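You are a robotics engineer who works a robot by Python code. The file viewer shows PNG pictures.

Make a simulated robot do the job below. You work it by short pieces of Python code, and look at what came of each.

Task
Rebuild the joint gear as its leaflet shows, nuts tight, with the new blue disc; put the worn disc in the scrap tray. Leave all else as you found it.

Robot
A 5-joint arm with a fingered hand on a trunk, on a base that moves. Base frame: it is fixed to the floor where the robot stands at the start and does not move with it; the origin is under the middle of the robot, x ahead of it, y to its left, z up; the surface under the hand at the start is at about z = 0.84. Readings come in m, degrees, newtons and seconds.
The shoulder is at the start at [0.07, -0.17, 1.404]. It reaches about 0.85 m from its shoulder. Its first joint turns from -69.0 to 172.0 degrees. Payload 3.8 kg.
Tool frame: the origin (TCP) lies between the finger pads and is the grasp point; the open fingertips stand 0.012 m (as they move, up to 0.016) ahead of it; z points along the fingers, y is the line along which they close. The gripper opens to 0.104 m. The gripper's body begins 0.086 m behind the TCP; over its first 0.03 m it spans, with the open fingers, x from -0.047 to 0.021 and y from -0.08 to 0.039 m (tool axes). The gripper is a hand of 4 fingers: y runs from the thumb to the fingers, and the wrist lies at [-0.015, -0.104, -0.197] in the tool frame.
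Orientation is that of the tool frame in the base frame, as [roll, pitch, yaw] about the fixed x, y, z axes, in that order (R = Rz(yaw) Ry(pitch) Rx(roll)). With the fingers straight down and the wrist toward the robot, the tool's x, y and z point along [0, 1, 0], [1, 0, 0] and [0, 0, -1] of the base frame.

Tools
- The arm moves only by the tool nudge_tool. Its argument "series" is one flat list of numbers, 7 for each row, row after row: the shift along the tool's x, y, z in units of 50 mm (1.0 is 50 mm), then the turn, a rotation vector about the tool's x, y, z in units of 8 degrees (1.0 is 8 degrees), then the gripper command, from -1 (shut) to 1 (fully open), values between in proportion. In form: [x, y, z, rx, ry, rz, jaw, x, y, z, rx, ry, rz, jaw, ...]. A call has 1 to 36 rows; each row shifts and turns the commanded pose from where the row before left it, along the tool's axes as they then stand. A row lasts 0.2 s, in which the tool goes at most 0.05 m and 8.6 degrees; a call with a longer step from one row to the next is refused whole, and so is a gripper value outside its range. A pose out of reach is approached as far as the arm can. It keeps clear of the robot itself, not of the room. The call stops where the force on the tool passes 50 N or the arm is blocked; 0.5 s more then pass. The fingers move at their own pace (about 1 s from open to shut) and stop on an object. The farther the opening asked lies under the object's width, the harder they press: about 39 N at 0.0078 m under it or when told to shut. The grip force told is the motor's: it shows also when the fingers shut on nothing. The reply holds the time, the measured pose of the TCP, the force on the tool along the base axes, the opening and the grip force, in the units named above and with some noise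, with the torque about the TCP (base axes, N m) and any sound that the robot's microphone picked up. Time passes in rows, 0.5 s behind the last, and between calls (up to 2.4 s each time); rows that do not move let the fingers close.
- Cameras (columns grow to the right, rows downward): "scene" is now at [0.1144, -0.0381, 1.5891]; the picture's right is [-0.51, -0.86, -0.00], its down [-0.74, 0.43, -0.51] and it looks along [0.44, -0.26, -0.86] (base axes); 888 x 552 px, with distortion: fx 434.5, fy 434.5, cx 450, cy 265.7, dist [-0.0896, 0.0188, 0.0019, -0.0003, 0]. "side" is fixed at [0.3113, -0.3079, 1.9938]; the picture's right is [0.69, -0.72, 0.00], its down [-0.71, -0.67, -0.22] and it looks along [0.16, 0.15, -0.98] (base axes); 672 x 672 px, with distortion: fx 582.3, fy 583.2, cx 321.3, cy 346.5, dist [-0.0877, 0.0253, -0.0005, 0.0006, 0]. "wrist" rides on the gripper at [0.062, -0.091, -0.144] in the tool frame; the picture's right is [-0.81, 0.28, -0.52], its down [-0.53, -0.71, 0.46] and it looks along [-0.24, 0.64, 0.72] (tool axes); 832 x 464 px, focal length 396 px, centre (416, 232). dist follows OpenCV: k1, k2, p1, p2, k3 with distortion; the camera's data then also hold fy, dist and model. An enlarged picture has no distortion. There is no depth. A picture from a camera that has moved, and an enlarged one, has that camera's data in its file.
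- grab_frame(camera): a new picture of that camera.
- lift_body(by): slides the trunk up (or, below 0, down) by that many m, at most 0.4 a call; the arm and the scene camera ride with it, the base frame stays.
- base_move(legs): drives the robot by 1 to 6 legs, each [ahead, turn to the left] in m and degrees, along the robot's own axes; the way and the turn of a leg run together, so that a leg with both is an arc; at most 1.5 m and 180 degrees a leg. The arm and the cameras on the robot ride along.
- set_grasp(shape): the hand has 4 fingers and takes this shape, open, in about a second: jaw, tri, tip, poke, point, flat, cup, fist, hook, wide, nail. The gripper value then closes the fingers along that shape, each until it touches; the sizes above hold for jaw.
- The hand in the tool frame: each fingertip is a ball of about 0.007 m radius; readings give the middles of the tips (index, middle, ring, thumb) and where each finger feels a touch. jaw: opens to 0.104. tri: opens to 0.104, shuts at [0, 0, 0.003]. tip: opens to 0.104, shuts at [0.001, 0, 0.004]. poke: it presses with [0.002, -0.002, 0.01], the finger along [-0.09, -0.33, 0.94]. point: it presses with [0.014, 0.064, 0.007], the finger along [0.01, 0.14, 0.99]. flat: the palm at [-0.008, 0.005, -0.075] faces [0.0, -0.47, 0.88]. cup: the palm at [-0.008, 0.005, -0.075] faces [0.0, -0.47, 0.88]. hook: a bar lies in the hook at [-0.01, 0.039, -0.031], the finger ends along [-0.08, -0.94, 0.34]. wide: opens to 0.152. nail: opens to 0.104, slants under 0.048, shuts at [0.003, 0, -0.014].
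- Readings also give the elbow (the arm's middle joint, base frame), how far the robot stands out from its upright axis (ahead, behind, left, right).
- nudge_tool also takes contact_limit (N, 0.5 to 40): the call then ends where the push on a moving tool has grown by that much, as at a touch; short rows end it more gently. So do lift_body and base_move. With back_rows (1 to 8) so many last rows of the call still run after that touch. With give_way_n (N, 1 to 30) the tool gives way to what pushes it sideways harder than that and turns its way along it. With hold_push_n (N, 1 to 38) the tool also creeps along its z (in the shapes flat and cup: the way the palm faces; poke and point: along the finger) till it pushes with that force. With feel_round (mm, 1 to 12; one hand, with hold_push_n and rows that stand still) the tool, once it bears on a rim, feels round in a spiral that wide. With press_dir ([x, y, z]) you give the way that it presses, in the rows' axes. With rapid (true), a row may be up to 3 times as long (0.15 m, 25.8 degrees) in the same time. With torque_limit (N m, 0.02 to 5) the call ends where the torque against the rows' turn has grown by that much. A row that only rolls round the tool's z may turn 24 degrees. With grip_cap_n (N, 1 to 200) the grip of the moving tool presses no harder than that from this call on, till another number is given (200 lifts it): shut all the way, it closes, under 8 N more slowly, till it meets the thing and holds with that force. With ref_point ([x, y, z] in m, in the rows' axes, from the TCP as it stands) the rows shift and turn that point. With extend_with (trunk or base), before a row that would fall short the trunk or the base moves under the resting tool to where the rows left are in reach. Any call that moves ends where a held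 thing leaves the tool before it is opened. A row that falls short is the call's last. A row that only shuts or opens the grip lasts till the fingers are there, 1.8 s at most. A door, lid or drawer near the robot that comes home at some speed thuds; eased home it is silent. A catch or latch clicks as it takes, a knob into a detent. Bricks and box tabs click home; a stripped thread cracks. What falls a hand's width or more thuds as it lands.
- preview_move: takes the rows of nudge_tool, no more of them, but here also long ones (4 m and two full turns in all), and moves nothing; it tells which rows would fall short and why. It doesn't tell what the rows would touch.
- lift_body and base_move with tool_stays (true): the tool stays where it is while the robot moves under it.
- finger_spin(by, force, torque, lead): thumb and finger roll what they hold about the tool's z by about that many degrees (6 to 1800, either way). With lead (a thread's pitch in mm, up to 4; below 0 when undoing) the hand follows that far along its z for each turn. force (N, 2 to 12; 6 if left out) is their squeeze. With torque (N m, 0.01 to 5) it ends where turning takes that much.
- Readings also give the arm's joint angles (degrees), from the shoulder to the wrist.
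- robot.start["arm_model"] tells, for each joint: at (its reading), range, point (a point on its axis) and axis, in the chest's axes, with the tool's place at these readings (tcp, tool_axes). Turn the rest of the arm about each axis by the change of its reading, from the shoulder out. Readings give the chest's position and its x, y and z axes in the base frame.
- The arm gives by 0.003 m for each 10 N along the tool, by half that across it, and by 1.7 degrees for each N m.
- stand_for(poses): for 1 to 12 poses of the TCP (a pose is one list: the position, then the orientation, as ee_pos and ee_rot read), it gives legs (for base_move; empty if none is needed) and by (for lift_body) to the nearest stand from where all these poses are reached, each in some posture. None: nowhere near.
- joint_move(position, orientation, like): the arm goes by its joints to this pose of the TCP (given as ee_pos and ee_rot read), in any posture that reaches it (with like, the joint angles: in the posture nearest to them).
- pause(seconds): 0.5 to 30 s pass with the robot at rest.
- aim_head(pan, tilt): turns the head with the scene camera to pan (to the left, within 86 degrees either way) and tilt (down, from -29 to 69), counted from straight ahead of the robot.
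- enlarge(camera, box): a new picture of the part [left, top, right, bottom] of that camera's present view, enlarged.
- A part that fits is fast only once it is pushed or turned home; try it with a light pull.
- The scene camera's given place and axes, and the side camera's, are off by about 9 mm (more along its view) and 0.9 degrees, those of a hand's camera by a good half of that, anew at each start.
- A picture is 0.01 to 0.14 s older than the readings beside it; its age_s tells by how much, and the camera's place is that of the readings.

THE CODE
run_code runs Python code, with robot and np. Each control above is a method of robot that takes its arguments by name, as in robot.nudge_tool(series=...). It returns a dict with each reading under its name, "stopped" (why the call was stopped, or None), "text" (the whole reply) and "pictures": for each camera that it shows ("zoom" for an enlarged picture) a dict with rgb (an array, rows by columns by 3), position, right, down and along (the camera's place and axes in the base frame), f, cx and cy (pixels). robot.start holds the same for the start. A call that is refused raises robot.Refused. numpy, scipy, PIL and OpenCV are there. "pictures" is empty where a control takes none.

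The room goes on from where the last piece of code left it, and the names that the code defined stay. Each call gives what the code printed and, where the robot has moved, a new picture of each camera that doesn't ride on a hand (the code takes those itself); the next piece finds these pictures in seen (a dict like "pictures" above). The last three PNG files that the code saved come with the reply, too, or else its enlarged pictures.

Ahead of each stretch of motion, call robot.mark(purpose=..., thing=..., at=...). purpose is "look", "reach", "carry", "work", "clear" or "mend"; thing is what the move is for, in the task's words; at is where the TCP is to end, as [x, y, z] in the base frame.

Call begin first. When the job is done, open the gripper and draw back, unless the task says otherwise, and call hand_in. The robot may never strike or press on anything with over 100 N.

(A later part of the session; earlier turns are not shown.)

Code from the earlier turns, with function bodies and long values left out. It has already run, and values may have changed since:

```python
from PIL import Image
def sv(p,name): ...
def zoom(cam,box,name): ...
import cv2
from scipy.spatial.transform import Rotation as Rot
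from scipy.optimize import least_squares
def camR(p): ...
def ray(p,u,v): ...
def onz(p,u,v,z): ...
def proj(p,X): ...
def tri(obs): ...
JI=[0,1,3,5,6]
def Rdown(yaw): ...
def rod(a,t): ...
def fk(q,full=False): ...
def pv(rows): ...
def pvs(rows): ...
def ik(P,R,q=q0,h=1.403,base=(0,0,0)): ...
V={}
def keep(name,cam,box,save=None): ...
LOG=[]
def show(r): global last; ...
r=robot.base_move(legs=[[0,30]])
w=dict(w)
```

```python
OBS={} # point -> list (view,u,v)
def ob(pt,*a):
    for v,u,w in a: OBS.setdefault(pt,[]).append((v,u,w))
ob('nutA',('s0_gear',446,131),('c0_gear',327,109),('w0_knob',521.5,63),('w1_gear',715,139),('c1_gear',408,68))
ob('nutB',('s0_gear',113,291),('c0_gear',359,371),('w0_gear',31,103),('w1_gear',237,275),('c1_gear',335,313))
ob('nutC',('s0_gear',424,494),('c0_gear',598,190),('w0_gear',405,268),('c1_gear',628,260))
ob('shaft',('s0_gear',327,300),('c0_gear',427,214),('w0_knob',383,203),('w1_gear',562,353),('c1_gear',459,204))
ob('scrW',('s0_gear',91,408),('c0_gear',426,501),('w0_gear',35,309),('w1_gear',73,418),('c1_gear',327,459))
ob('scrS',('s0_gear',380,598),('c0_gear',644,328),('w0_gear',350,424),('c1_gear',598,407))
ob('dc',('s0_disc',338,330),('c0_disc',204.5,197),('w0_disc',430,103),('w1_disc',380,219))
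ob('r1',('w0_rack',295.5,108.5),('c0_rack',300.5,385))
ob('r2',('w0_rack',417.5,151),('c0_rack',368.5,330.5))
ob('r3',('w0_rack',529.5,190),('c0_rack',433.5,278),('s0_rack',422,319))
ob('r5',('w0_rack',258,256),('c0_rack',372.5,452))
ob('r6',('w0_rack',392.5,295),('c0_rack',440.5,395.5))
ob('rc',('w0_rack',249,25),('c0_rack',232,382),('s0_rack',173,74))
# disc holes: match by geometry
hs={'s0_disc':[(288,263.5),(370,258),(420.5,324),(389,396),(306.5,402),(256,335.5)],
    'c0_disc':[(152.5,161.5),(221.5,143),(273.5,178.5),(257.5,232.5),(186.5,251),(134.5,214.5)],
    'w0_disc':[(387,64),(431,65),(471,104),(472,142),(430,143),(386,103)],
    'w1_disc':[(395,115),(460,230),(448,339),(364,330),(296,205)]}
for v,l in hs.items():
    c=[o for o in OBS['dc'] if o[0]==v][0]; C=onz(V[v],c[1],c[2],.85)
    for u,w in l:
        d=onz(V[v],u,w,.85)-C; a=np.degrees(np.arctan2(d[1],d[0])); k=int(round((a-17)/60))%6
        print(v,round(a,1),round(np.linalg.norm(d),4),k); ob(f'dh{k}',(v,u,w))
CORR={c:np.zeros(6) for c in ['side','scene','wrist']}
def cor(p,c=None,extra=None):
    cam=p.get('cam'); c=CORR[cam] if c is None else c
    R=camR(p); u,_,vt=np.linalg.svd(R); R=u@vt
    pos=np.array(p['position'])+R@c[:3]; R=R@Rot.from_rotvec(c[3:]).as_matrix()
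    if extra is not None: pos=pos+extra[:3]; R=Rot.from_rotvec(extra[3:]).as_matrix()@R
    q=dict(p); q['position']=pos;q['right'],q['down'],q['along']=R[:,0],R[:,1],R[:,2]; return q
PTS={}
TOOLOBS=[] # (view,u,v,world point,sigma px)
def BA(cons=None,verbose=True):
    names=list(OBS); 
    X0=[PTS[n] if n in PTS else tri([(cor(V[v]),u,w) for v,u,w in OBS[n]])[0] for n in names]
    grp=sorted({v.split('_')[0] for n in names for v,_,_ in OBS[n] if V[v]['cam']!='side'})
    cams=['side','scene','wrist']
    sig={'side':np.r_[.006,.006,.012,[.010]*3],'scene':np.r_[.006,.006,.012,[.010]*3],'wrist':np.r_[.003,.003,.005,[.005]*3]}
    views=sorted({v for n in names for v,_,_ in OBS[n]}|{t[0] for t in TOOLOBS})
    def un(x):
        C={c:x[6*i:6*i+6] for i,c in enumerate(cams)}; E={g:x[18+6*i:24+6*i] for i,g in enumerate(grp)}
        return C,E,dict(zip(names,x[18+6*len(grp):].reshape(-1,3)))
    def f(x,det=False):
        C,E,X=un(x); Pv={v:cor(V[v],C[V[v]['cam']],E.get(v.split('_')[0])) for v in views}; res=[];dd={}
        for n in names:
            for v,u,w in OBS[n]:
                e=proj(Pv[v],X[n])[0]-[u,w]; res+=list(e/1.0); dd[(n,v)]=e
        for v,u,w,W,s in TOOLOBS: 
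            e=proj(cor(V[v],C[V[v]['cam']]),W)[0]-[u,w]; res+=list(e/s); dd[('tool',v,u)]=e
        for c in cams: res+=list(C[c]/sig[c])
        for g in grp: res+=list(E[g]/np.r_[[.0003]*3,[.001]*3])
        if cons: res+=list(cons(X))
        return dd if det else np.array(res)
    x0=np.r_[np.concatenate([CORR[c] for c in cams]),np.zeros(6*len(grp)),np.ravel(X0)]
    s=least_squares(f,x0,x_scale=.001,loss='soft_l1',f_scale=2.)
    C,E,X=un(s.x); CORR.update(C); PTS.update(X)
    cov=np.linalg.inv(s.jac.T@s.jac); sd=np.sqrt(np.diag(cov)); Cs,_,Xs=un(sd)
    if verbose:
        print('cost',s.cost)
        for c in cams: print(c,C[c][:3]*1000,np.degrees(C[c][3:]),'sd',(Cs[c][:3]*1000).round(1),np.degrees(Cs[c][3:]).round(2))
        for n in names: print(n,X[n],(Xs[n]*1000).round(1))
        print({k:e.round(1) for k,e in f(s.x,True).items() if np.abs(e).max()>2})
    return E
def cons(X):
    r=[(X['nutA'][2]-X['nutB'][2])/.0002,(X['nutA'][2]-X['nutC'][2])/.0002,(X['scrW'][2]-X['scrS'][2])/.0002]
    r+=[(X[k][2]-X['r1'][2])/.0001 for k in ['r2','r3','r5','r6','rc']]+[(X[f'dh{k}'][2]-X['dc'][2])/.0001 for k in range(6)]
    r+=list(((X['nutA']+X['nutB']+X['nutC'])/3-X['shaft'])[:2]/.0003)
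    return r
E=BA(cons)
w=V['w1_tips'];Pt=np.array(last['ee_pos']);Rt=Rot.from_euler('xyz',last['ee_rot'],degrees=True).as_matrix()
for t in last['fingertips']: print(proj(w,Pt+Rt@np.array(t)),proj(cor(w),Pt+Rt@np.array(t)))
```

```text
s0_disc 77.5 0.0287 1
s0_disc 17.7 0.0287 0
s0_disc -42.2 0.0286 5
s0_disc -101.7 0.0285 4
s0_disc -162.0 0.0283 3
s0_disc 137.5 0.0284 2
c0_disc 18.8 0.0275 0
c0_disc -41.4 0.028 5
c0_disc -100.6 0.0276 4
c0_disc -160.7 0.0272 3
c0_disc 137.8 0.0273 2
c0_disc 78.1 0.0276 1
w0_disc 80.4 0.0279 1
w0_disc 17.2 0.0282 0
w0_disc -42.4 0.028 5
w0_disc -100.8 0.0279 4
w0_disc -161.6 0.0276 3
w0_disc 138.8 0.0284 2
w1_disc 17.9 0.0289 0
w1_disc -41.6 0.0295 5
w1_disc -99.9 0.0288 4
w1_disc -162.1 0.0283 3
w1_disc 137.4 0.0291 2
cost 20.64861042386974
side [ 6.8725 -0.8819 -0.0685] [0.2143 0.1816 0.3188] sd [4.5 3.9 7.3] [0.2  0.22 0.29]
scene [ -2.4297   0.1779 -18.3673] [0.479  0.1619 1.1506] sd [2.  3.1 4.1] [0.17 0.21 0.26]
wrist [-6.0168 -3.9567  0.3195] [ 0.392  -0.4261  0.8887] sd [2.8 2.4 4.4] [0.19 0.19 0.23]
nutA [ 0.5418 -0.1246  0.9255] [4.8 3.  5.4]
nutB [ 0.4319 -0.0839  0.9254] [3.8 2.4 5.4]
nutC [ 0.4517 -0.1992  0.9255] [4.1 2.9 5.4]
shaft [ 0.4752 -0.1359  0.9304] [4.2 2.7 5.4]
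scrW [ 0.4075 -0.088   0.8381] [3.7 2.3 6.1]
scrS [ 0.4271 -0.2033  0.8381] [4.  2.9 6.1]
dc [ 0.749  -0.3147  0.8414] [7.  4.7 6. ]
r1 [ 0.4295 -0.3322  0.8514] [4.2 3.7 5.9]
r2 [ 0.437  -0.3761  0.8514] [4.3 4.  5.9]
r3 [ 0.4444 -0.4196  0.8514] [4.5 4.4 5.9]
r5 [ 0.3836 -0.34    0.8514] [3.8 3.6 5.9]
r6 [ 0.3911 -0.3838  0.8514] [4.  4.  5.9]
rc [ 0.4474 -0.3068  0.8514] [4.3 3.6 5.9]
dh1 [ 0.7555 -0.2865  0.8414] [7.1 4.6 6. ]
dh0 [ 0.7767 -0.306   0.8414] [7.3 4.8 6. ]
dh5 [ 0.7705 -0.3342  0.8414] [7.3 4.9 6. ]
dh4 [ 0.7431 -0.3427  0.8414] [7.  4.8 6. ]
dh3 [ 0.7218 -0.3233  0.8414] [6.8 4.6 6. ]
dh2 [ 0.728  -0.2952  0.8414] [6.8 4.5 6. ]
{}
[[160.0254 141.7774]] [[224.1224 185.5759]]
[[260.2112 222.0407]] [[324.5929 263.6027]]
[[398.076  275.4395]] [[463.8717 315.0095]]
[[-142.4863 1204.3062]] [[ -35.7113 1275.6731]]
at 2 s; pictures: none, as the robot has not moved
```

```python
def pose(r): return np.array(r['ee_pos'],float),Rot.from_euler('xyz',r['ee_rot'],degrees=True).as_matrix()
def tipsW(r):
    P,R=pose(r); return [P+R@np.array(t) for t in r['fingertips']]
T1=tipsW(last);T0=tipsW(robot.start)
ct=keep('c1_thumb','scene',[480,185,610,290])
keep('w1_thumb','wrist',[340,350,520,464])
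def drawtips(p,T,name,rad=.007):
    im=np.ascontiguousarray(p['rgb']).astype(np.uint8).copy(); q=cor(p)
    for t in T:
        u=proj(q,t)[0]; d=(t-q['position'])@q['along']
        cv2.circle(im,tuple(int(round(a)) for a in u),int(rad*p['f']/d),(255,255,0),1,cv2.LINE_AA); print(name,u.round(1))
    Image.fromarray(im).save(name)
drawtips(ct,T1,'a.png');drawtips(V['w1_tips'],T1,'b.png');drawtips(V['w1_thumb'],T1,'c.png')
```

```text
a.png [220.5 236.9]
a.png [260.6 218.3]
a.png [304.7 185.8]
a.png [460.1 493.7]
b.png [224.1 185.6]
b.png [324.6 263.6]
b.png [463.9 315. ]
b.png [ -35.7 1275.7]
c.png [ 491.9 -529.2]
c.png [ 580.  -460.7]
c.png [ 702.2 -415.6]
c.png [264.  427.1]
at 2 s; pictures: a.png, b.png, c.png
```

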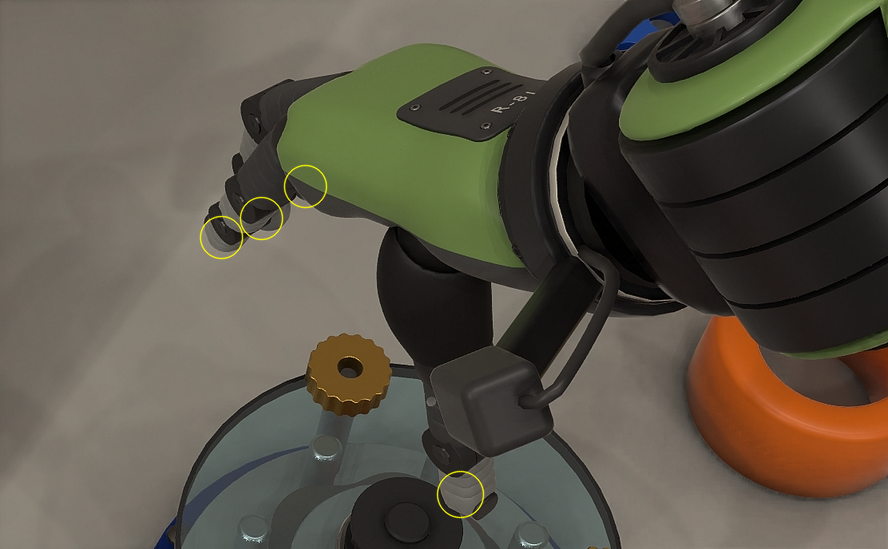

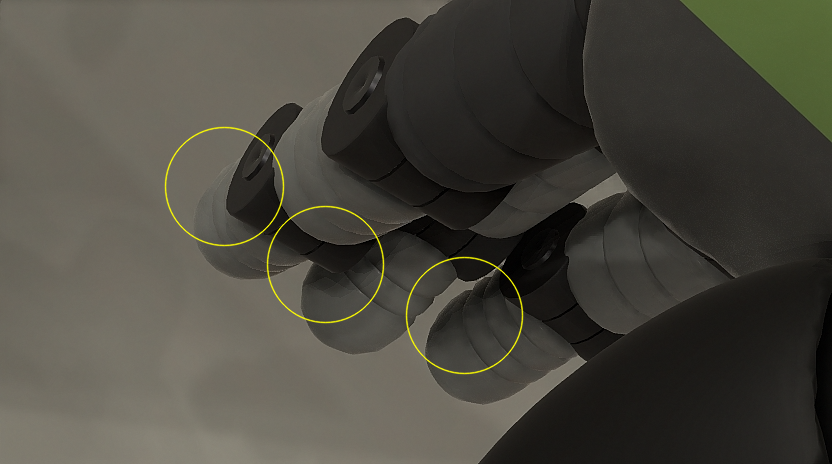

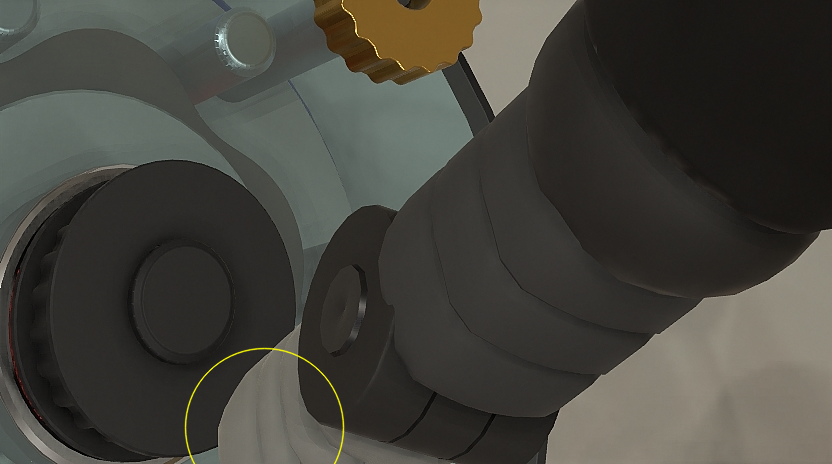

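```python
TOOLOBS[:]=[('w1_tips',247,226,T1[0],8),('w1_tips',356,298,T1[1],8),('w1_tips',479,350,T1[2],8),('c1_thumb',224,235,T1[0],3),('c1_thumb',466,495,T1[3],4)]
E=BA(cons)
def circ(p,c,r,n=72):
    a=np.linspace(0,2*np.pi,n,endpoint=False); return proj(cor(p),np.c_[c[0]+r*np.cos(a),c[1]+r*np.sin(a),np.full(n,c[2])])
def overlay(p,circles=(),pts=(),name='a.png',scale=1):
    im=np.ascontiguousarray(p['rgb']).astype(np.uint8).copy()
    if scale!=1: im=cv2.resize(im,None,fx=scale,fy=scale,interpolation=cv2.INTER_CUBIC)
    for c,r in circles:
        for u in circ(p,c,r,90): cv2.circle(im,tuple(int(round(((a+.5)*scale-.5)*16)) for a in u),12,(255,255,0),-1,cv2.LINE_AA,4)
    for X in pts:
        u=proj(cor(p),X)[0]; cv2.drawMarker(im,tuple(int(round(a*scale)) for a in u),(255,0,0),cv2.MARKER_CROSS,9,1)
    Image.fromarray(im).save(name)
def fitcirc(obs,c0,r0,fix=None):
    # obs: list of (pic,[(u,v),..]) ; horizontal circle; returns x,y,z,r
    rays=[ray(cor(p),u,v) for p,l in obs for u,v in l]
    O=np.array([a for a,b in rays]);D=np.array([b for a,b in rays])
    fix=fix or {}
    def f(x):
        Q=O+D*((x[2]-O[:,2])/D[:,2])[:,None]
        return np.r_[(np.linalg.norm(Q[:,:2]-x[:2],axis=1)-x[3])*1000,[(x[k]-v)*1e5 for k,v in fix.items()]]
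    s=least_squares(f,[*c0,r0],x_scale=.001,loss='soft_l1',f_scale=.2); return s.x,float(np.std(s.fun))
G=PTS['shaft'].copy()
# cover's top outer edge (far side is the top edge)
x,e=fitcirc([(V['s0_gear'],[(328,79),(200,113),(510,152),(574,315),(84,330)]),(V['c0_gear'],[(440,73),(300,135),(236,255),(560,114),(629,250)]),(V['w1_gear'],[(497,29),(300,97),(640,70)]),(V['w0_knob'],[(210,12),(738,335),(620,148)])],[G[0],G[1],.915],.076); print('cover',x,e)
x2,e=fitcirc([(V['s0_gear'],[(266,302),(388,302),(327,243)]),(V['c0_gear'],[(378,218),(477,218),(427,174)]),(V['w1_gear'],[(555,259),(471,365),(636,345),(545,459)]),(V['w0_knob'],[(272,195),(484,232),(355,143),(400,284)])],[G[0],G[1],.928],.019); print('pulley',x2,e)
overlay(V['w0_gear'],[(x[:3],x[3]),(x2[:3],x2[3]),(PTS['nutA'],.0148),(PTS['nutC'],.0148)],name='a.png',scale=1.5)
overlay(V['s0_gear'],[(x[:3],x[3]),(x2[:3],x2[3]),(PTS['nutA'],.0148),(PTS['nutC'],.0148)],name='b.png',scale=1.5)
```

```text
cost 25.427810559888105
side [ 3.8117 -1.7768  4.714 ] [ 0.2557  0.0393 -0.0189] sd [3.8 3.6 3.5] [0.19 0.2  0.13]
scene [ -2.2812   0.9096 -18.4021] [ 0.4492 -0.0258  0.8605] sd [1.8 2.1 1.7] [0.16 0.15 0.13]
wrist [-7.971  -7.2064 -3.692 ] [ 0.575  -0.6237  0.6318] sd [0.8 0.7 2.5] [0.12 0.15 0.12]
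nutA [ 0.5375 -0.12    0.9311] [2.7 0.7 3. ]
nutB [ 0.4284 -0.0804  0.931 ] [2.1 0.6 3.1]
nutC [ 0.4487 -0.1945  0.9311] [2.3 0.9 3. ]
shaft [ 0.4716 -0.1316  0.936 ] [2.4 0.7 3. ]
scrW [ 0.4043 -0.0845  0.8446] [2.1 0.7 3.6]
scrS [ 0.4244 -0.1987  0.8446] [2.3 1.  3.6]
dc [ 0.7439 -0.3069  0.8477] [4.2 1.5 3.5]
r1 [ 0.4276 -0.3263  0.8577] [2.4 1.6 3.5]
r2 [ 0.4352 -0.3697  0.8577] [2.5 1.8 3.5]
r3 [ 0.4428 -0.4128  0.8577] [2.5 2.  3.5]
r5 [ 0.3822 -0.3343  0.8577] [2.1 1.6 3.5]
r6 [ 0.3899 -0.3776  0.8577] [2.2 1.9 3.5]
rc [ 0.4451 -0.301   0.8577] [2.4 1.4 3.5]
dh1 [ 0.7502 -0.279   0.8477] [4.2 1.4 3.5]
dh0 [ 0.7713 -0.2982  0.8477] [4.3 1.5 3.5]
dh5 [ 0.7653 -0.3261  0.8477] [4.3 1.6 3.5]
dh4 [ 0.7383 -0.3347  0.8477] [4.1 1.6 3.5]
dh3 [ 0.717  -0.3157  0.8477] [4.  1.5 3.5]
dh2 [ 0.723  -0.2877  0.8477] [4.  1.4 3.5]
{('tool', 'w1_tips', 247): array([-2.1, -5.8]), ('tool', 'w1_tips', 356): array([-12.9,  -1.3]), ('tool', 'w1_tips', 479): array([ 0.9, -2.1]), ('tool', 'c1_thumb', 224): array([ 4.4, -0.3]), ('tool', 'c1_thumb', 466): array([ 0.9, -2.3])}
cover [ 0.4715 -0.1318  0.9161  0.0772] 1.2725047639563905
pulley [ 0.4711 -0.1318  0.9343  0.019 ] 0.55431482661481
at 2 s; pictures: a.png, b.png
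```

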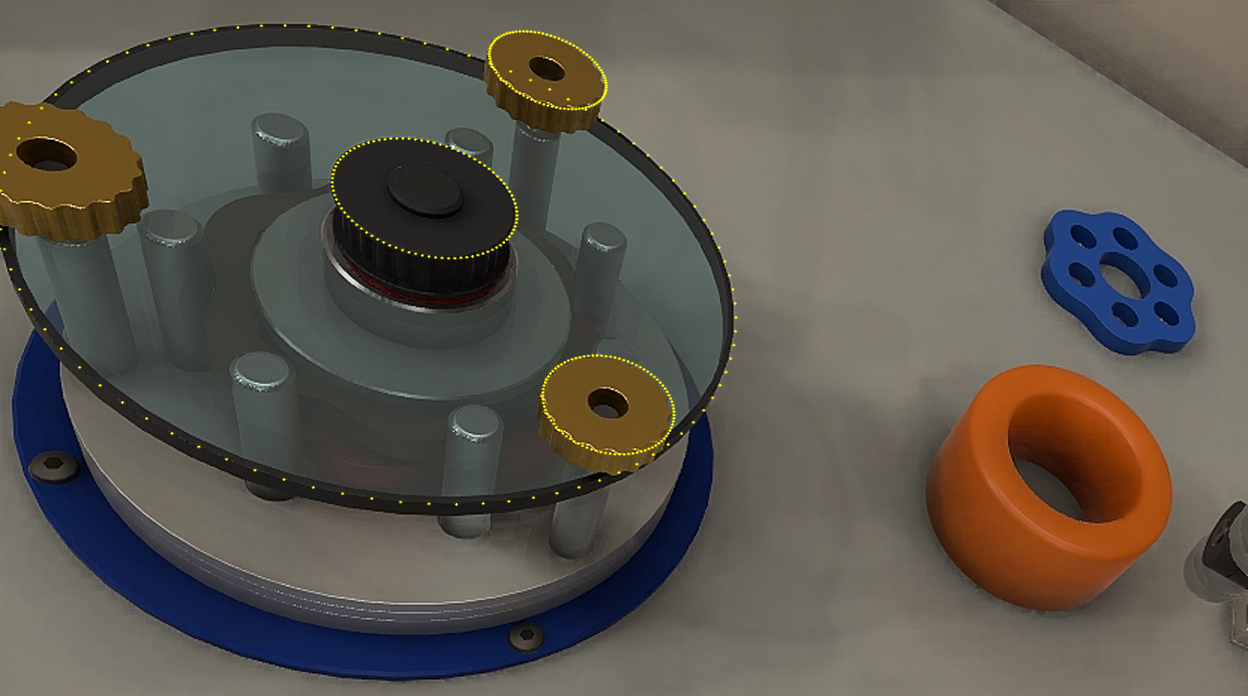

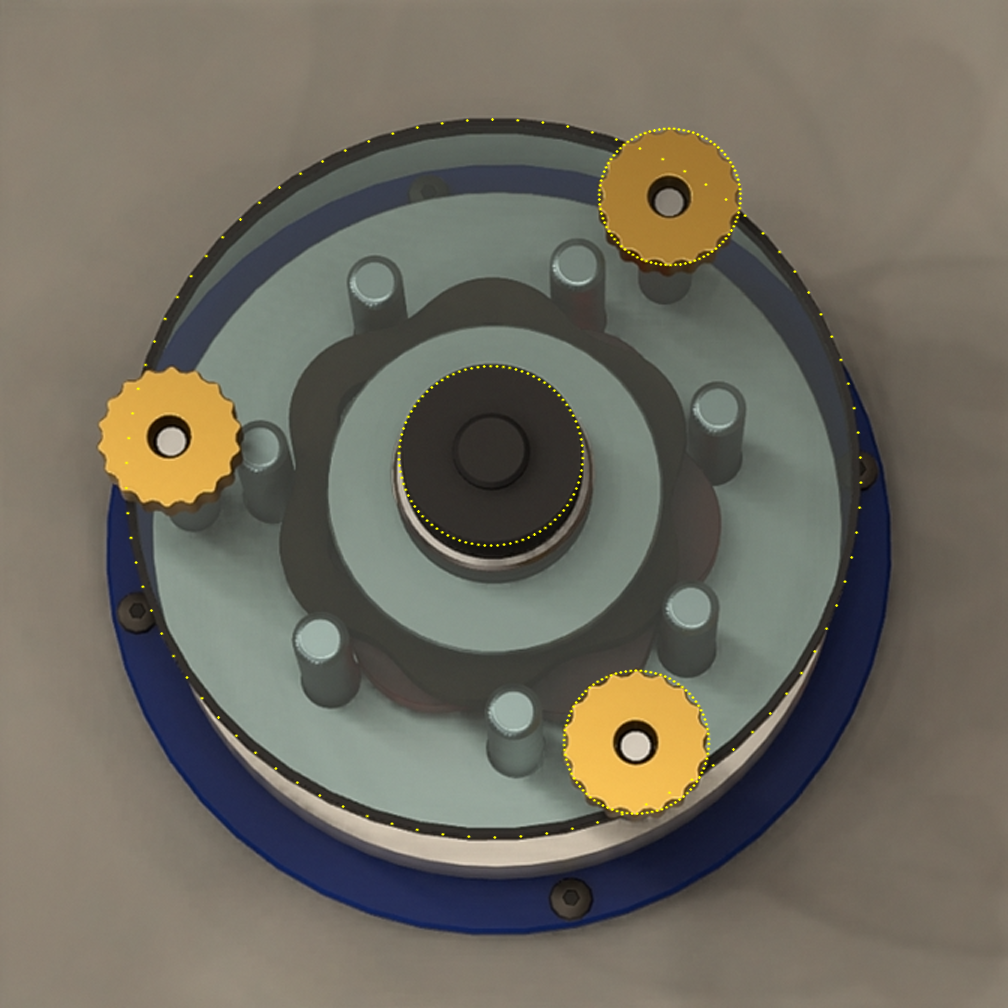

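```python
def zof(p,u,v,c,r):
    # heights where the pixel's ray meets the vertical cylinder (c,r)
    o,d=ray(cor(p),u,v); a=d[:2]@d[:2]; b=2*d[:2]@(o[:2]-c[:2]); cc=(o[:2]-c[:2])@(o[:2]-c[:2])-r*r
    D=b*b-4*a*cc
    if D<0: return None
    return [round(float(o[2]+d[2]*(-b+s*np.sqrt(D))/2/a),4) for s in(-1,1)]
im=Image.fromarray(V['w0_knob']['rgb'].astype(np.uint8)).crop((240,0,640,400)).resize((1200,1200),Image.BICUBIC)
im=Image.fromarray((255*(np.array(im)/255.)**.65).astype(np.uint8)); im.save('a.png')
keep('c1_hub','scene',[505,262,575,322],'b.png')
keep('w1_nutB','wrist',[200,355,310,440],'c.png')
```

```text
at 2 s; pictures: a.png, b.png, c.png
```

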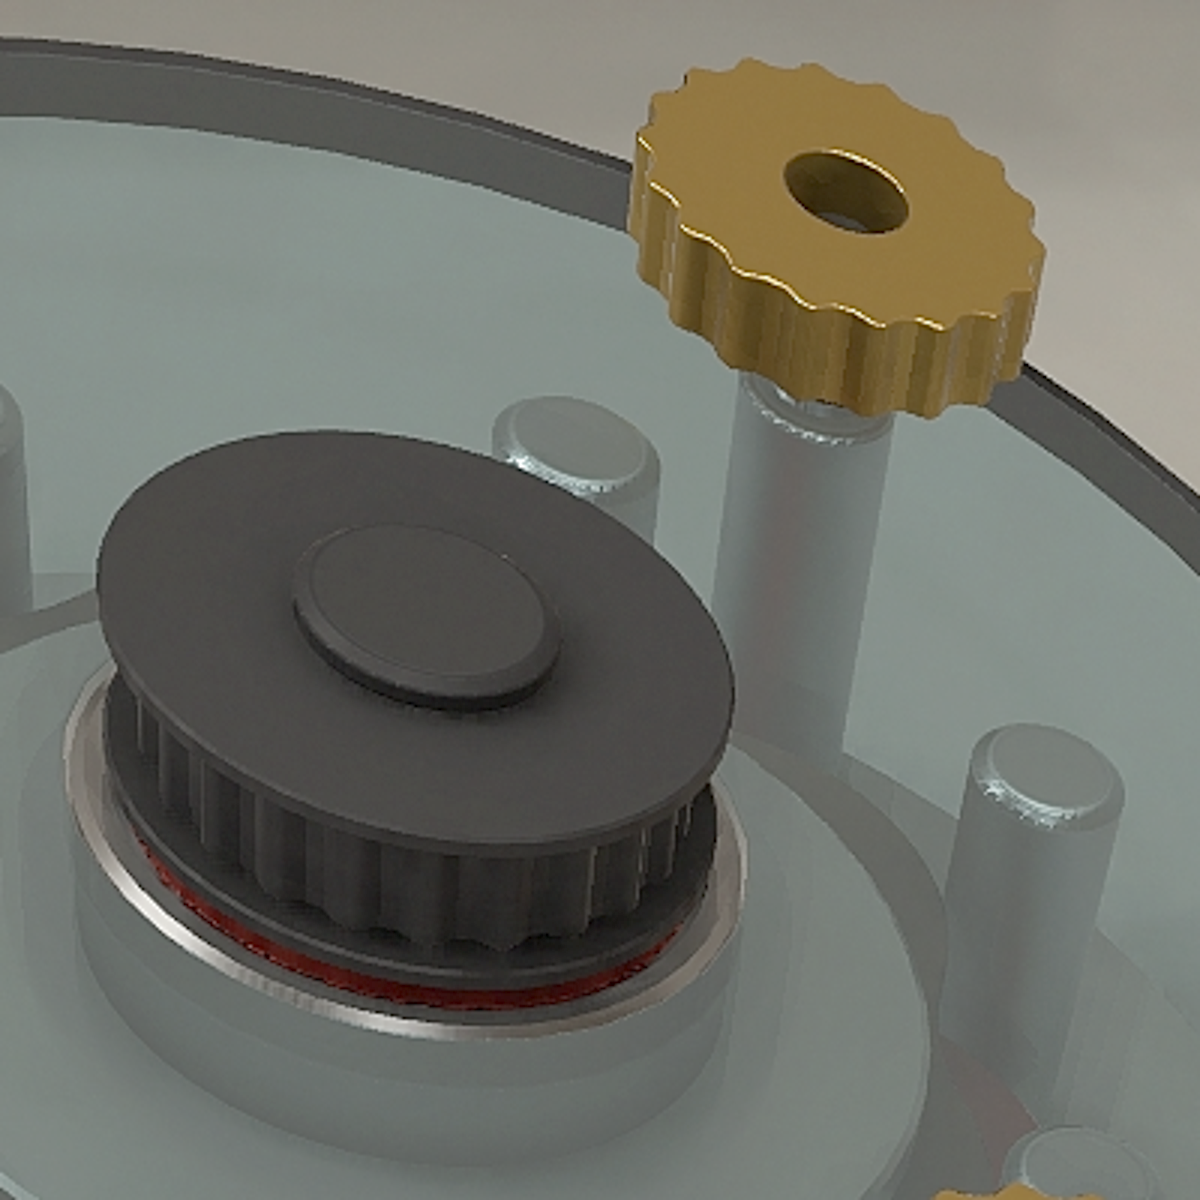

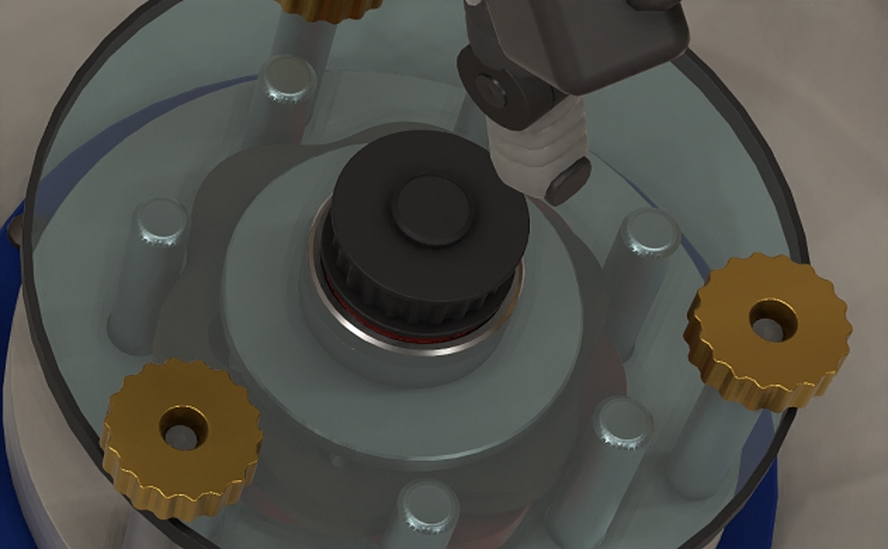

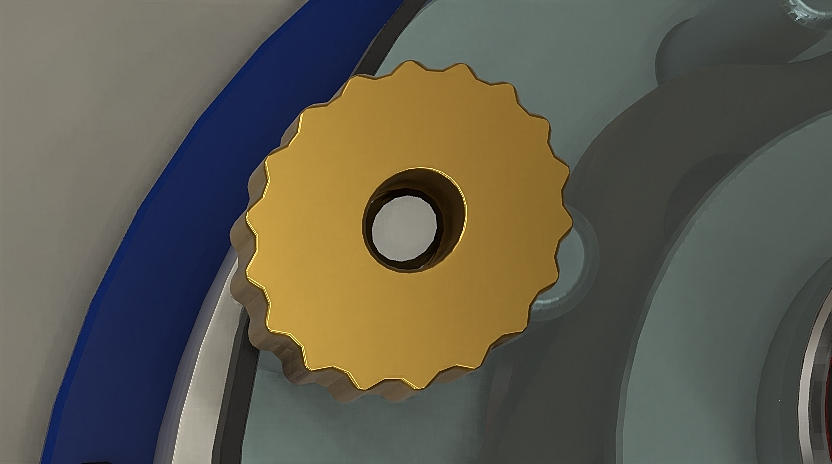

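```python
k=lambda x,y:(240+(x+.5)/3-.5,(y+.5)/3-.5)
wk=V['w0_knob'];G=np.array([.4714,-.1317])
print('pulley top',zof(wk,*k(450,845),G,.019),'lower flange top',zof(wk,*k(450,973),G,.019),'bottom',zof(wk,*k(450,985),G,.019))
xb,e=fitcirc([(wk,[k(63,745),k(150,935),k(300,1012),k(460,1040),k(650,1003),k(747,880)]),(V['c1_hub'],[(308,250),(340,325),(420,356),(490,335),(524,275)])],[*G,.918],.021,fix={0:G[0],1:G[1]});print('bearing',xb,e)
print('bearing side: cover bottom',zof(wk,*k(460,1085),G,xb[3]),'bottom',zof(wk,*k(460,1166),G,xb[3]))
print('nutA top',zof(wk,*k(820,312),PTS['nutA'],.0148),'bottom',zof(wk,*k(812,402),PTS['nutA'],.0148), 'shoulder',zof(wk,*k(812,443),PTS['nutA'],.0056))
xf,e=fitcirc([(wk,[(180,300),(549,350),(400,447),(250,407)]),(V['c1_hub'],[(222,300),(420,460),(582,330),(300,425)]),(V['w1_gear'],[(338,380),(490,211),(380,265)]),(V['s0_gear'],[(219,327),(441,327),(330,217)])],[*G,.9],.035);print('flange',xf,e)
xc,e=fitcirc([(V['s0_gear'],[(328,79),(200,122)]),(V['c0_gear'],[(440,73)]),(V['w1_gear'],[(497,29),(300,97),(640,70)]),(wk,[k(0,38),k(300,68),k(600,152),k(1100,427),(738,335)]),(V['w0_gear'],[(280,336),(100,283),(3,170)])],[*G,.917],.0765,fix={0:G[0],1:G[1]}); print('cover',xc,e)
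print('cover top far',zof(wk,*k(300,70),G,.0765),'bottom far',zof(wk,*k(300,148),G,.0765))
# pins
for l in [[('s0_gear',249,188),('c1_gear',323,210),('w1_gear',440,152),('w0_knob',213,133)],[('s0_gear',384,176),('c0_gear',341,183),('w1_gear',603,177),('w0_knob',432,145)],[('s0_gear',460,405),('c0_gear',533,175),('c1_gear',566,215)],[('s0_gear',341,475),('c0_gear',558,266),('c1_gear',551,309)],[('s0_gear',212,425),('c0_gear',490,348),('c1_gear',456,351),('w0_knob',193,411)],[('s0_gear',478,271),('c0_gear',438,139),('w0_knob',589,257)]]:
    X,e=tri([(cor(V[v]),a,b) for v,a,b in l]); d=X[:2]-G; print(X,e,np.linalg.norm(d).round(4),np.degrees(np.arctan2(d[1],d[0])).round(1))
print('stud top',zof(V['w1_nutB'],404,228,PTS['nutB'],.0005), onz(cor(V['w1_nutB']),404,228,.926),onz(cor(V['w1_nutB']),414.5,219.5,.931))
print('nut hole',fitcirc([(V['w1_nutB'],[(362,226),(467,212),(420,167),(409,273)])],PTS['nutB'],.005,fix={2:.931}))
```

```text
pulley top [0.9337, 0.8923] lower flange top [0.9205, 0.8768] bottom [0.9192, 0.8753]
bearing [ 0.4714 -0.1317  0.9154  0.021 ] 0.5512867984009436
bearing side: cover bottom [0.9106, 0.8602] bottom [0.9011, 0.849]
nutA top [0.9308, 0.906] bottom [0.9216, 0.8958] shoulder [0.9092, 0.8993]
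flange [ 0.4718 -0.1313  0.8982  0.0357] 0.3625748739111447
cover [ 0.4714 -0.1317  0.9162  0.0772] 0.6964565443869938
cover top far [1.04, 0.9171] bottom far [1.0362, 0.9095]
[ 0.485  -0.0831  0.9089] [0.0004, 0.0006, 0.0002, 0.0002] 0.0505 74.3
[ 0.5164 -0.1126  0.9108] [0.0008, 0.0016, 0.0006, 0.0004] 0.0489 23.1
[ 0.4801 -0.181   0.9087] [0.0002, 0.0016, 0.0014] 0.0501 -80.0
[ 0.4383 -0.1691  0.9091] [0.0003, 0.0017, 0.0018] 0.0499 -131.5
[ 0.4211 -0.1292  0.9099] [0.0005, 0.0019, 0.0013, 0.0001] 0.0503 177.1
[ 0.5143 -0.1559  0.9103] [0.0011, 0.0013, 0.0005] 0.0492 -29.5
stud top [0.9283, 0.9244] [ 0.4285 -0.0806  0.926 ] [ 0.4285 -0.0806  0.931 ]
nut hole (array([ 0.4286, -0.0806,  0.931 ,  0.0047]), 0.0007825238963139443)
at 2 s; pictures: none, as the robot has not moved
```

```python
def jaw(w,mx=.104): return float(np.clip(2*w/mx-1,-1,1))
def rows_for(way,P=None,R=None,step=.035,rstep=7.):
    # way: list of (P,R or None,jaw[,step]); straight pieces
    if P is None: P,R=pose(last)
    rows=[]
    for w in way:
        Q=np.array(w[0],float);Rq=R if w[1] is None else w[1]; st=w[3] if len(w)>3 else step
        rv=Rot.from_matrix(R.T@Rq).as_rotvec()
        n=max(1,int(np.ceil(np.linalg.norm(Q-P)/st-1e-6)),int(np.ceil(np.degrees(np.linalg.norm(rv))/rstep-1e-6)))
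        d=(Q-P)/n; dR=Rot.from_rotvec(rv/n).as_matrix()
        for i in range(n):
            rows.append([*(R.T@d/.05),*(np.degrees(rv/n)/8),w[2]]); R=R@dR
        P=Q
    return rows
def brief(r):
    global last
    last=r; LOG.append({k:v for k,v in r.items() if k!='pictures'})
    skip=('elbow','stands out','chest axes','head pan','robot x','trunk travel','shape')
    print(' | '.join(l for l in r['text'].split('\n') if not l.startswith(skip)))
    return r
def run(rows,**kw): return brief(robot.nudge_tool(series=[float(v) for row in rows for v in row],**kw))
def go(way,step=.035,**kw): return run(rows_for(way,step=step),**kw)
robot.mark(purpose='reach',thing='pulley of the joint gear',at=[0.472,-0.131,0.925])
brief(robot.set_grasp(shape='tri'))
r=go([([.4710,-.1305,.985],Rdown(120),jaw(.062))],step=.02)
print(r['pictures'].keys())
```

```text
clock: 3.0 | ee_pos: [0.4886, -0.1016, 1.0189] | ee_rot: [179.9, 0.0, 120.0] | wrist_force: [-0.3, -0.4, -0.5] | moment: [0.01, -0.01, 0.0] | finger_gap: 0.1019 | grasp_force: 0.1 | fingertips: [[0.0082, 0.0579, 0.0028], [-0.0098, 0.0594, 0.0034], [-0.0249, -0.0068, -0.049], [-0.0004, -0.0586, 0.0024]] | joint angles: [-53.0, 104.0, 0.0, 129.3, 0.0, -39.3, 104.0] | chest position: [0.0001, 0.0004, 1.4031]
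clock: 4.2 | ee_pos: [0.4696, -0.1332, 0.9867] | ee_rot: [-180.0, 0.0, 120.0] | wrist_force: [0.9, -0.8, 0.6] | moment: [0.0, 0.01, 0.0] | finger_gap: 0.0547 | grasp_force: 0.0 | fingertips: [[0.0092, 0.035, 0.0045], [-0.0087, 0.0348, 0.0035], [-0.025, -0.0068, -0.0559], [-0.0004, -0.0333, 0.0031]] | joint angles: [-53.0, 90.0, 0.0, 126.3, 0.0, -36.3, 90.0] | joints allow a turn about the tool's z of: [0.0, 0.0] | chest position: [0.0002, 0.0004, 1.4031]
dict_keys([])
at 4 s; pictures: scene, side
```

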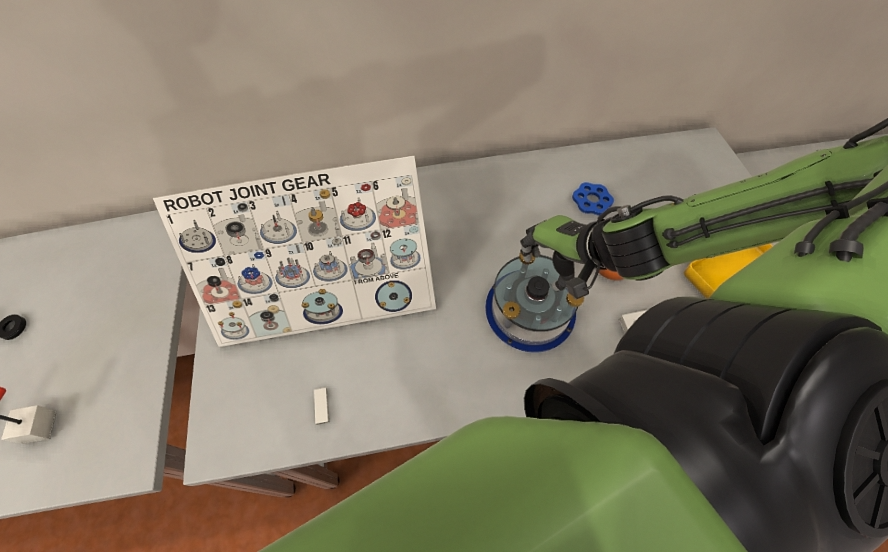

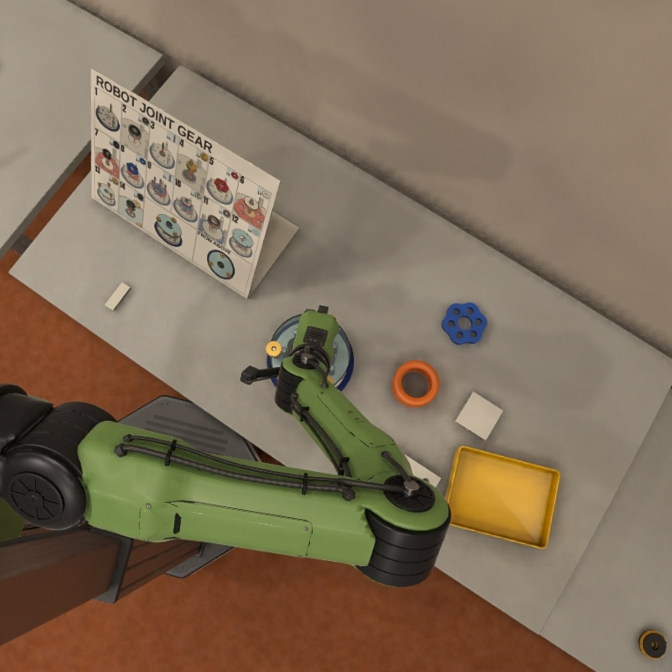

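```python
def chest(r): return np.array(r['chest position']),np.array(r['chest axes']).T
def q_of(r): return np.array([r['joint angles'][i] for i in JI])
for r_ in [robot.start]+LOG:
    c,Rc=chest(r_);p,R=fk(q_of(r_)); print((c+Rc@p-np.array(r_['ee_pos']))*1000, np.degrees(Rot.from_matrix(Rc@R@pose(r_)[1].T).as_rotvec()))
keep('w2_gear','wrist',[215,270,515,464],'a.png'); keep('w2_all','wrist',[0,0,832,464],'b.png'); keep('c2_gear','scene',[470,215,620,360],'c.png')
r2=last
for n in ['nutA','nutB','shaft','scrW']: print(n,proj(cor(V['w2_gear']),PTS[n]),proj(cor(V['c2_gear']),PTS[n]))
print([proj(cor(V['w2_gear']),t) for t in tipsW(last)])
```

```text
[-0.4531  1.7662  0.2248] [0.0814 0.1264 0.056 ]
[-1.3616  0.0508 -0.0828] [ 0.0148 -0.0043  0.0289]
[-1.4878  0.1135 -0.2238] [-0.0491  0.0887 -0.0095]
[ 0.1176  0.7927 -0.9401] [-0.0033  0.0055 -0.002 ]
nutA [[605.7059  28.8706]] [[376.5908 153.1709]]
nutB [[188.247   99.5788]] [[316.99   355.3118]]
shaft [[476.5035 186.7432]] [[418.7712 265.1227]]
scrW [[ 34.7814 265.2206]] [[309.9473 474.9694]]
[array([[587.4379, -21.4199]]), array([[655.3271,  18.8309]]), array([[922.7608, 138.9029]]), array([[541.0963, 306.2766]])]
at 4 s; pictures: a.png, b.png, c.png
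```

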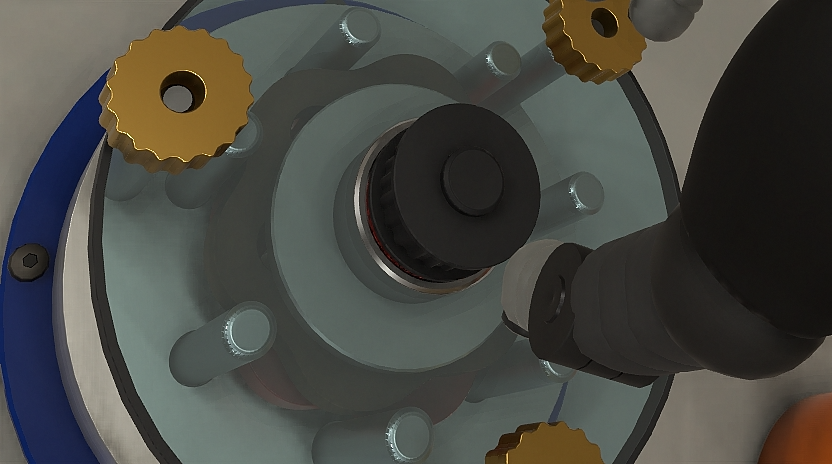

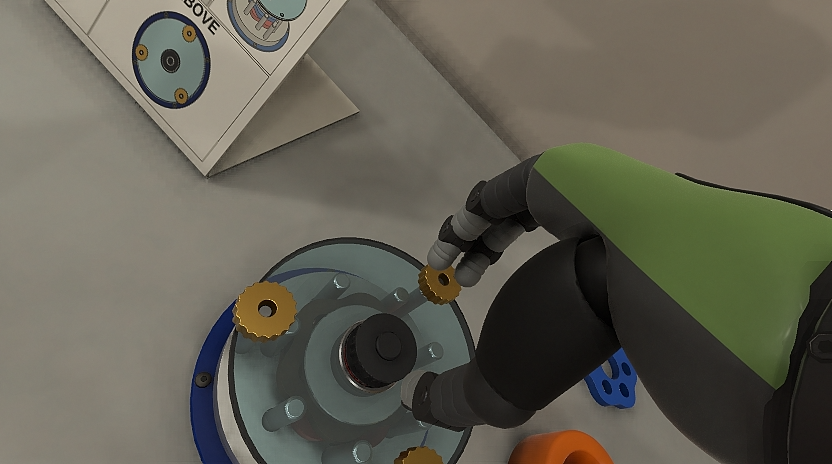

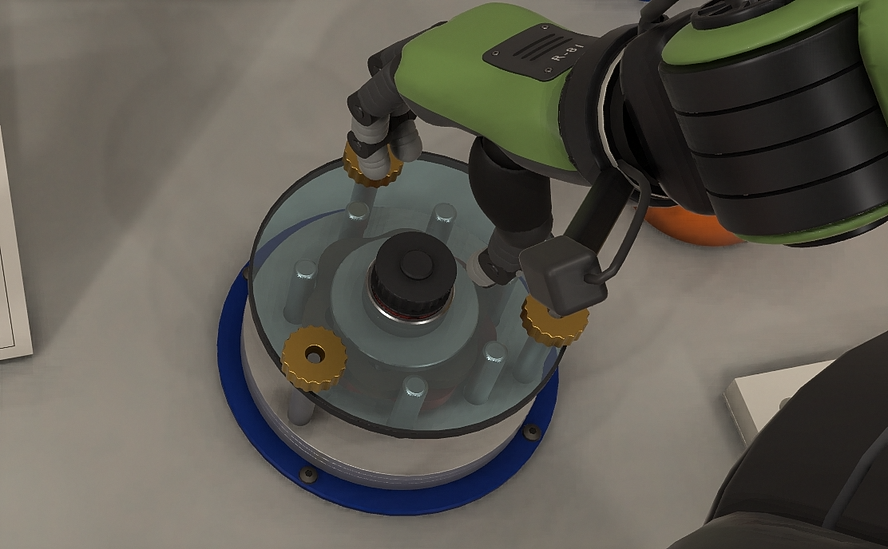

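```python
ob('nutA',('w2_gear',605,22.5));ob('nutB',('w2_gear',183,92));ob('shaft',('w2_gear',475,181));ob('scrW',('w2_gear',30,261))
ob('nutB',('c2_gear',315,354));ob('shaft',('c2_gear',417,264));ob('scrW',('c2_gear',309,474));ob('scrS',('c2_gear',533,431))
E=BA(cons)
print(E)
T2=tipsW(r2)
keep('w2_tips','wrist',[390,215,530,300]);keep('w2_thumb','wrist',[370,355,490,435]);keep('c2_tips','scene',[505,225,595,310])
drawtips(V['w2_tips'],T2,'a.png');drawtips(V['w2_thumb'],T2,'b.png');drawtips(V['c2_tips'],T2,'c.png')
```

```text
cost 35.090546910052
side [ 3.9406 -1.7145  5.9045] [ 0.2292 -0.1076 -0.0044] sd [3.8 3.6 3.3] [0.19 0.2  0.12]
scene [ -1.3933  -0.2233 -19.3304] [ 0.3153 -0.0855  0.888 ] sd [1.8 2.  1.7] [0.16 0.15 0.12]
wrist [-7.8759 -7.5454 -6.5386] [ 0.5417 -0.724   0.6882] sd [0.7 0.7 2.3] [0.12 0.14 0.11]
nutA [ 0.5345 -0.1191  0.9346] [2.5 0.6 2.8]
nutB [ 0.4259 -0.0796  0.9346] [1.9 0.5 2.8]
nutC [ 0.4461 -0.1933  0.9346] [2.1 0.8 2.8]
shaft [ 0.4689 -0.1308  0.9395] [2.2 0.6 2.7]
scrW [ 0.4016 -0.0837  0.8488] [1.9 0.6 3.3]
scrS [ 0.4216 -0.1974  0.8488] [2.1 0.9 3.3]
dc [ 0.7398 -0.305   0.8509] [3.8 1.4 3.2]
r1 [ 0.425  -0.3244  0.8611] [2.2 1.4 3.2]
r2 [ 0.4326 -0.3676  0.8611] [2.3 1.6 3.2]
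r3 [ 0.4401 -0.4105  0.8611] [2.3 1.8 3.2]
r5 [ 0.3798 -0.3324  0.8611] [2.  1.5 3.2]
r6 [ 0.3874 -0.3755  0.8611] [2.  1.7 3.2]
rc [ 0.4425 -0.2992  0.8611] [2.2 1.3 3.2]
dh1 [ 0.7461 -0.2772  0.8509] [3.8 1.3 3.2]
dh0 [ 0.767  -0.2963  0.8509] [4.  1.4 3.2]
dh5 [ 0.761  -0.3241  0.8509] [4.  1.5 3.2]
dh4 [ 0.7342 -0.3327  0.8509] [3.8 1.5 3.2]
dh3 [ 0.7131 -0.3137  0.8509] [3.7 1.4 3.2]
dh2 [ 0.719  -0.2859  0.8509] [3.7 1.3 3.2]
{('tool', 'w1_tips', 247): array([-1.5, -3.7]), ('tool', 'w1_tips', 356): array([-13.5,  -0.4]), ('tool', 'c1_thumb', 224): array([ 3.7, -1.9]), ('tool', 'c1_thumb', 466): array([-0.3, -4.1])}
{'c0': array([ 0.0001,  0.0002,  0.    ,  0.0012, -0.0008,  0.0006]), 'c1': array([-0.    , -0.    , -0.    , -0.0002,  0.0005, -0.    ]), 'c2': array([-0.0001, -0.0001, -0.    , -0.0002,  0.0005, -0.0004]), 'w0': array([-0.    , -0.    ,  0.0002,  0.0001, -0.0001, -0.0008]), 'w1': array([-0.0001,  0.0004,  0.0002,  0.001 ,  0.0001,  0.0013]), 'w2': array([ 0.0002, -0.0005, -0.0004, -0.0008, -0.0001, -0.0006])}
a.png [290.4 251.7]
a.png [443.4 342.2]
a.png [1040.6  610.7]
a.png [186.6 987. ]
b.png [ 456.6 -544.6]
b.png [ 619.2 -448.4]
b.png [1253.7 -163.1]
b.png [346.3 236.8]
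c.png [299.5 224.7]
c.png [355.1 193.4]
c.png [553.2 154.9]
c.png [491.8 400. ]
at 4 s; pictures: a.png, b.png, c.png
```

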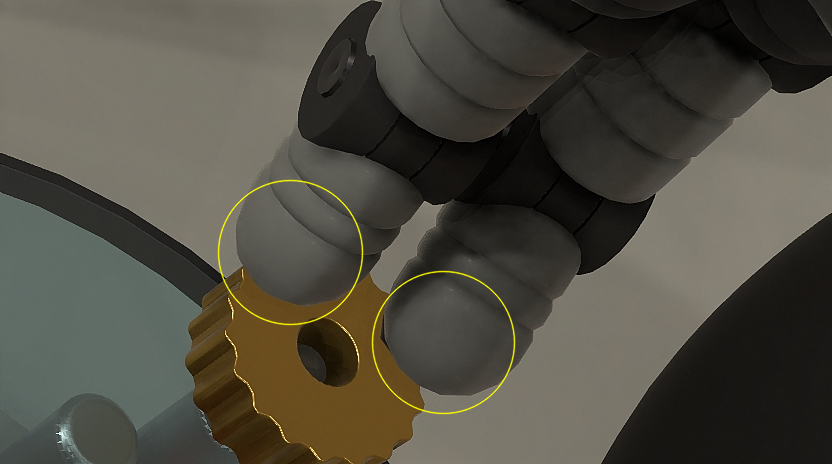

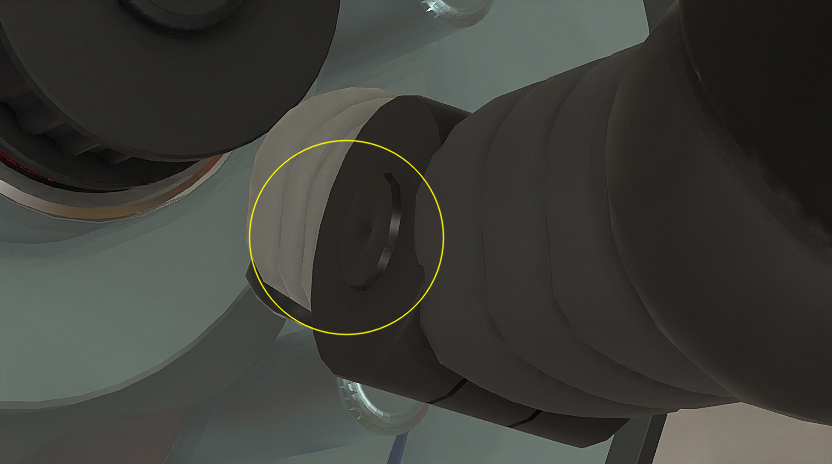

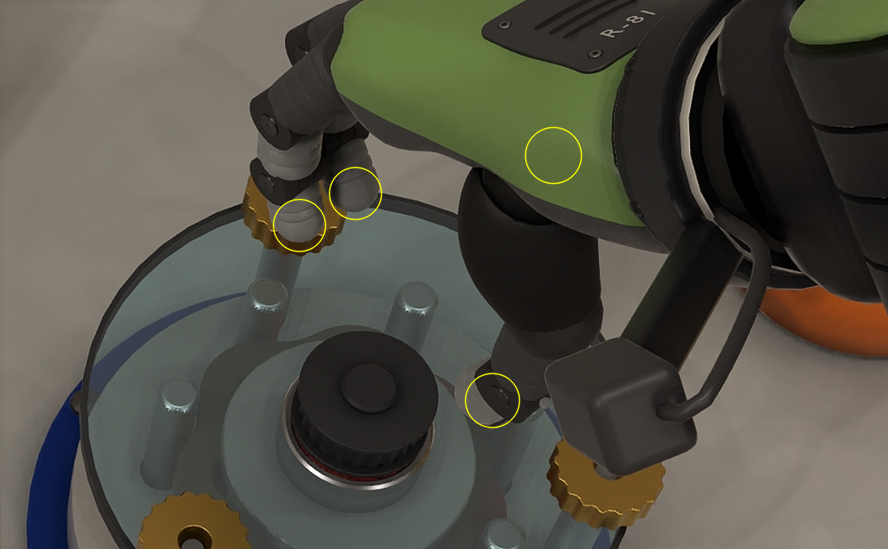

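```python
TOOLOBS+= [('w2_tips',303,238,T2[0],10),('w2_tips',453,328,T2[1],10),('c2_tips',298,218,T2[0],4),('c2_tips',356,189,T2[1],4)]
def lift(by,**kw): return brief(robot.lift_body(by=float(by),**kw))
lift(-.042)
r3=last
keep('w3_gear','wrist',[150,170,560,400],'a.png'); keep('c3_gear','scene',[470,215,620,360],'b.png');keep('w3_hub','wrist',[350,255,500,345],'c.png')
for n in ['nutA','nutB','nutC','shaft','scrW','scrS']: print(n,proj(cor(V['w3_gear']),PTS[n]),proj(cor(V['c3_gear']),PTS[n]),proj(cor(V['w3_hub']),PTS[n]))
```

```text
clock: 5.3 | ee_pos: [0.4691, -0.1323, 0.9428] | ee_rot: [-180.0, -0.1, 120.0] | wrist_force: [-0.1, 0.5, -0.2] | moment: [0.02, 0.0, 0.0] | finger_gap: 0.0619 | grasp_force: 0.1 | fingertips: [[0.0092, 0.0374, 0.004], [-0.0092, 0.0377, 0.0042], [-0.0245, -0.007, -0.0542], [-0.0004, -0.0387, 0.0031]] | joint angles: [-53.0, 90.2, 0.0, 126.6, 0.0, -36.6, 90.2] | chest position: [0.0016, -0.001, 1.3603]
nutA [[680.8468 169.2165]] [[389.3039 102.5495]] [[731.8694  -5.8493]]
nutB [[295.078  217.5594]] [[327.2517 311.7542]] [[-254.0593  117.7031]]
nutC [[668.7884 624.6655]] [[581.454  265.2202]] [[ 701.0511 1158.1645]]
shaft [[575.2785 310.5652]] [[434.3305 217.8052]] [[462.0633 355.4027]]
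scrW [[135.7977 393.3682]] [[319.3401 440.6755]] [[-661.1399  567.0265]]
scrS [[428.1569 714.2022]] [[553.536  396.3751]] [[  86.0572 1386.9982]]
at 5 s; pictures: scene, side, a.png, b.png, c.png
```

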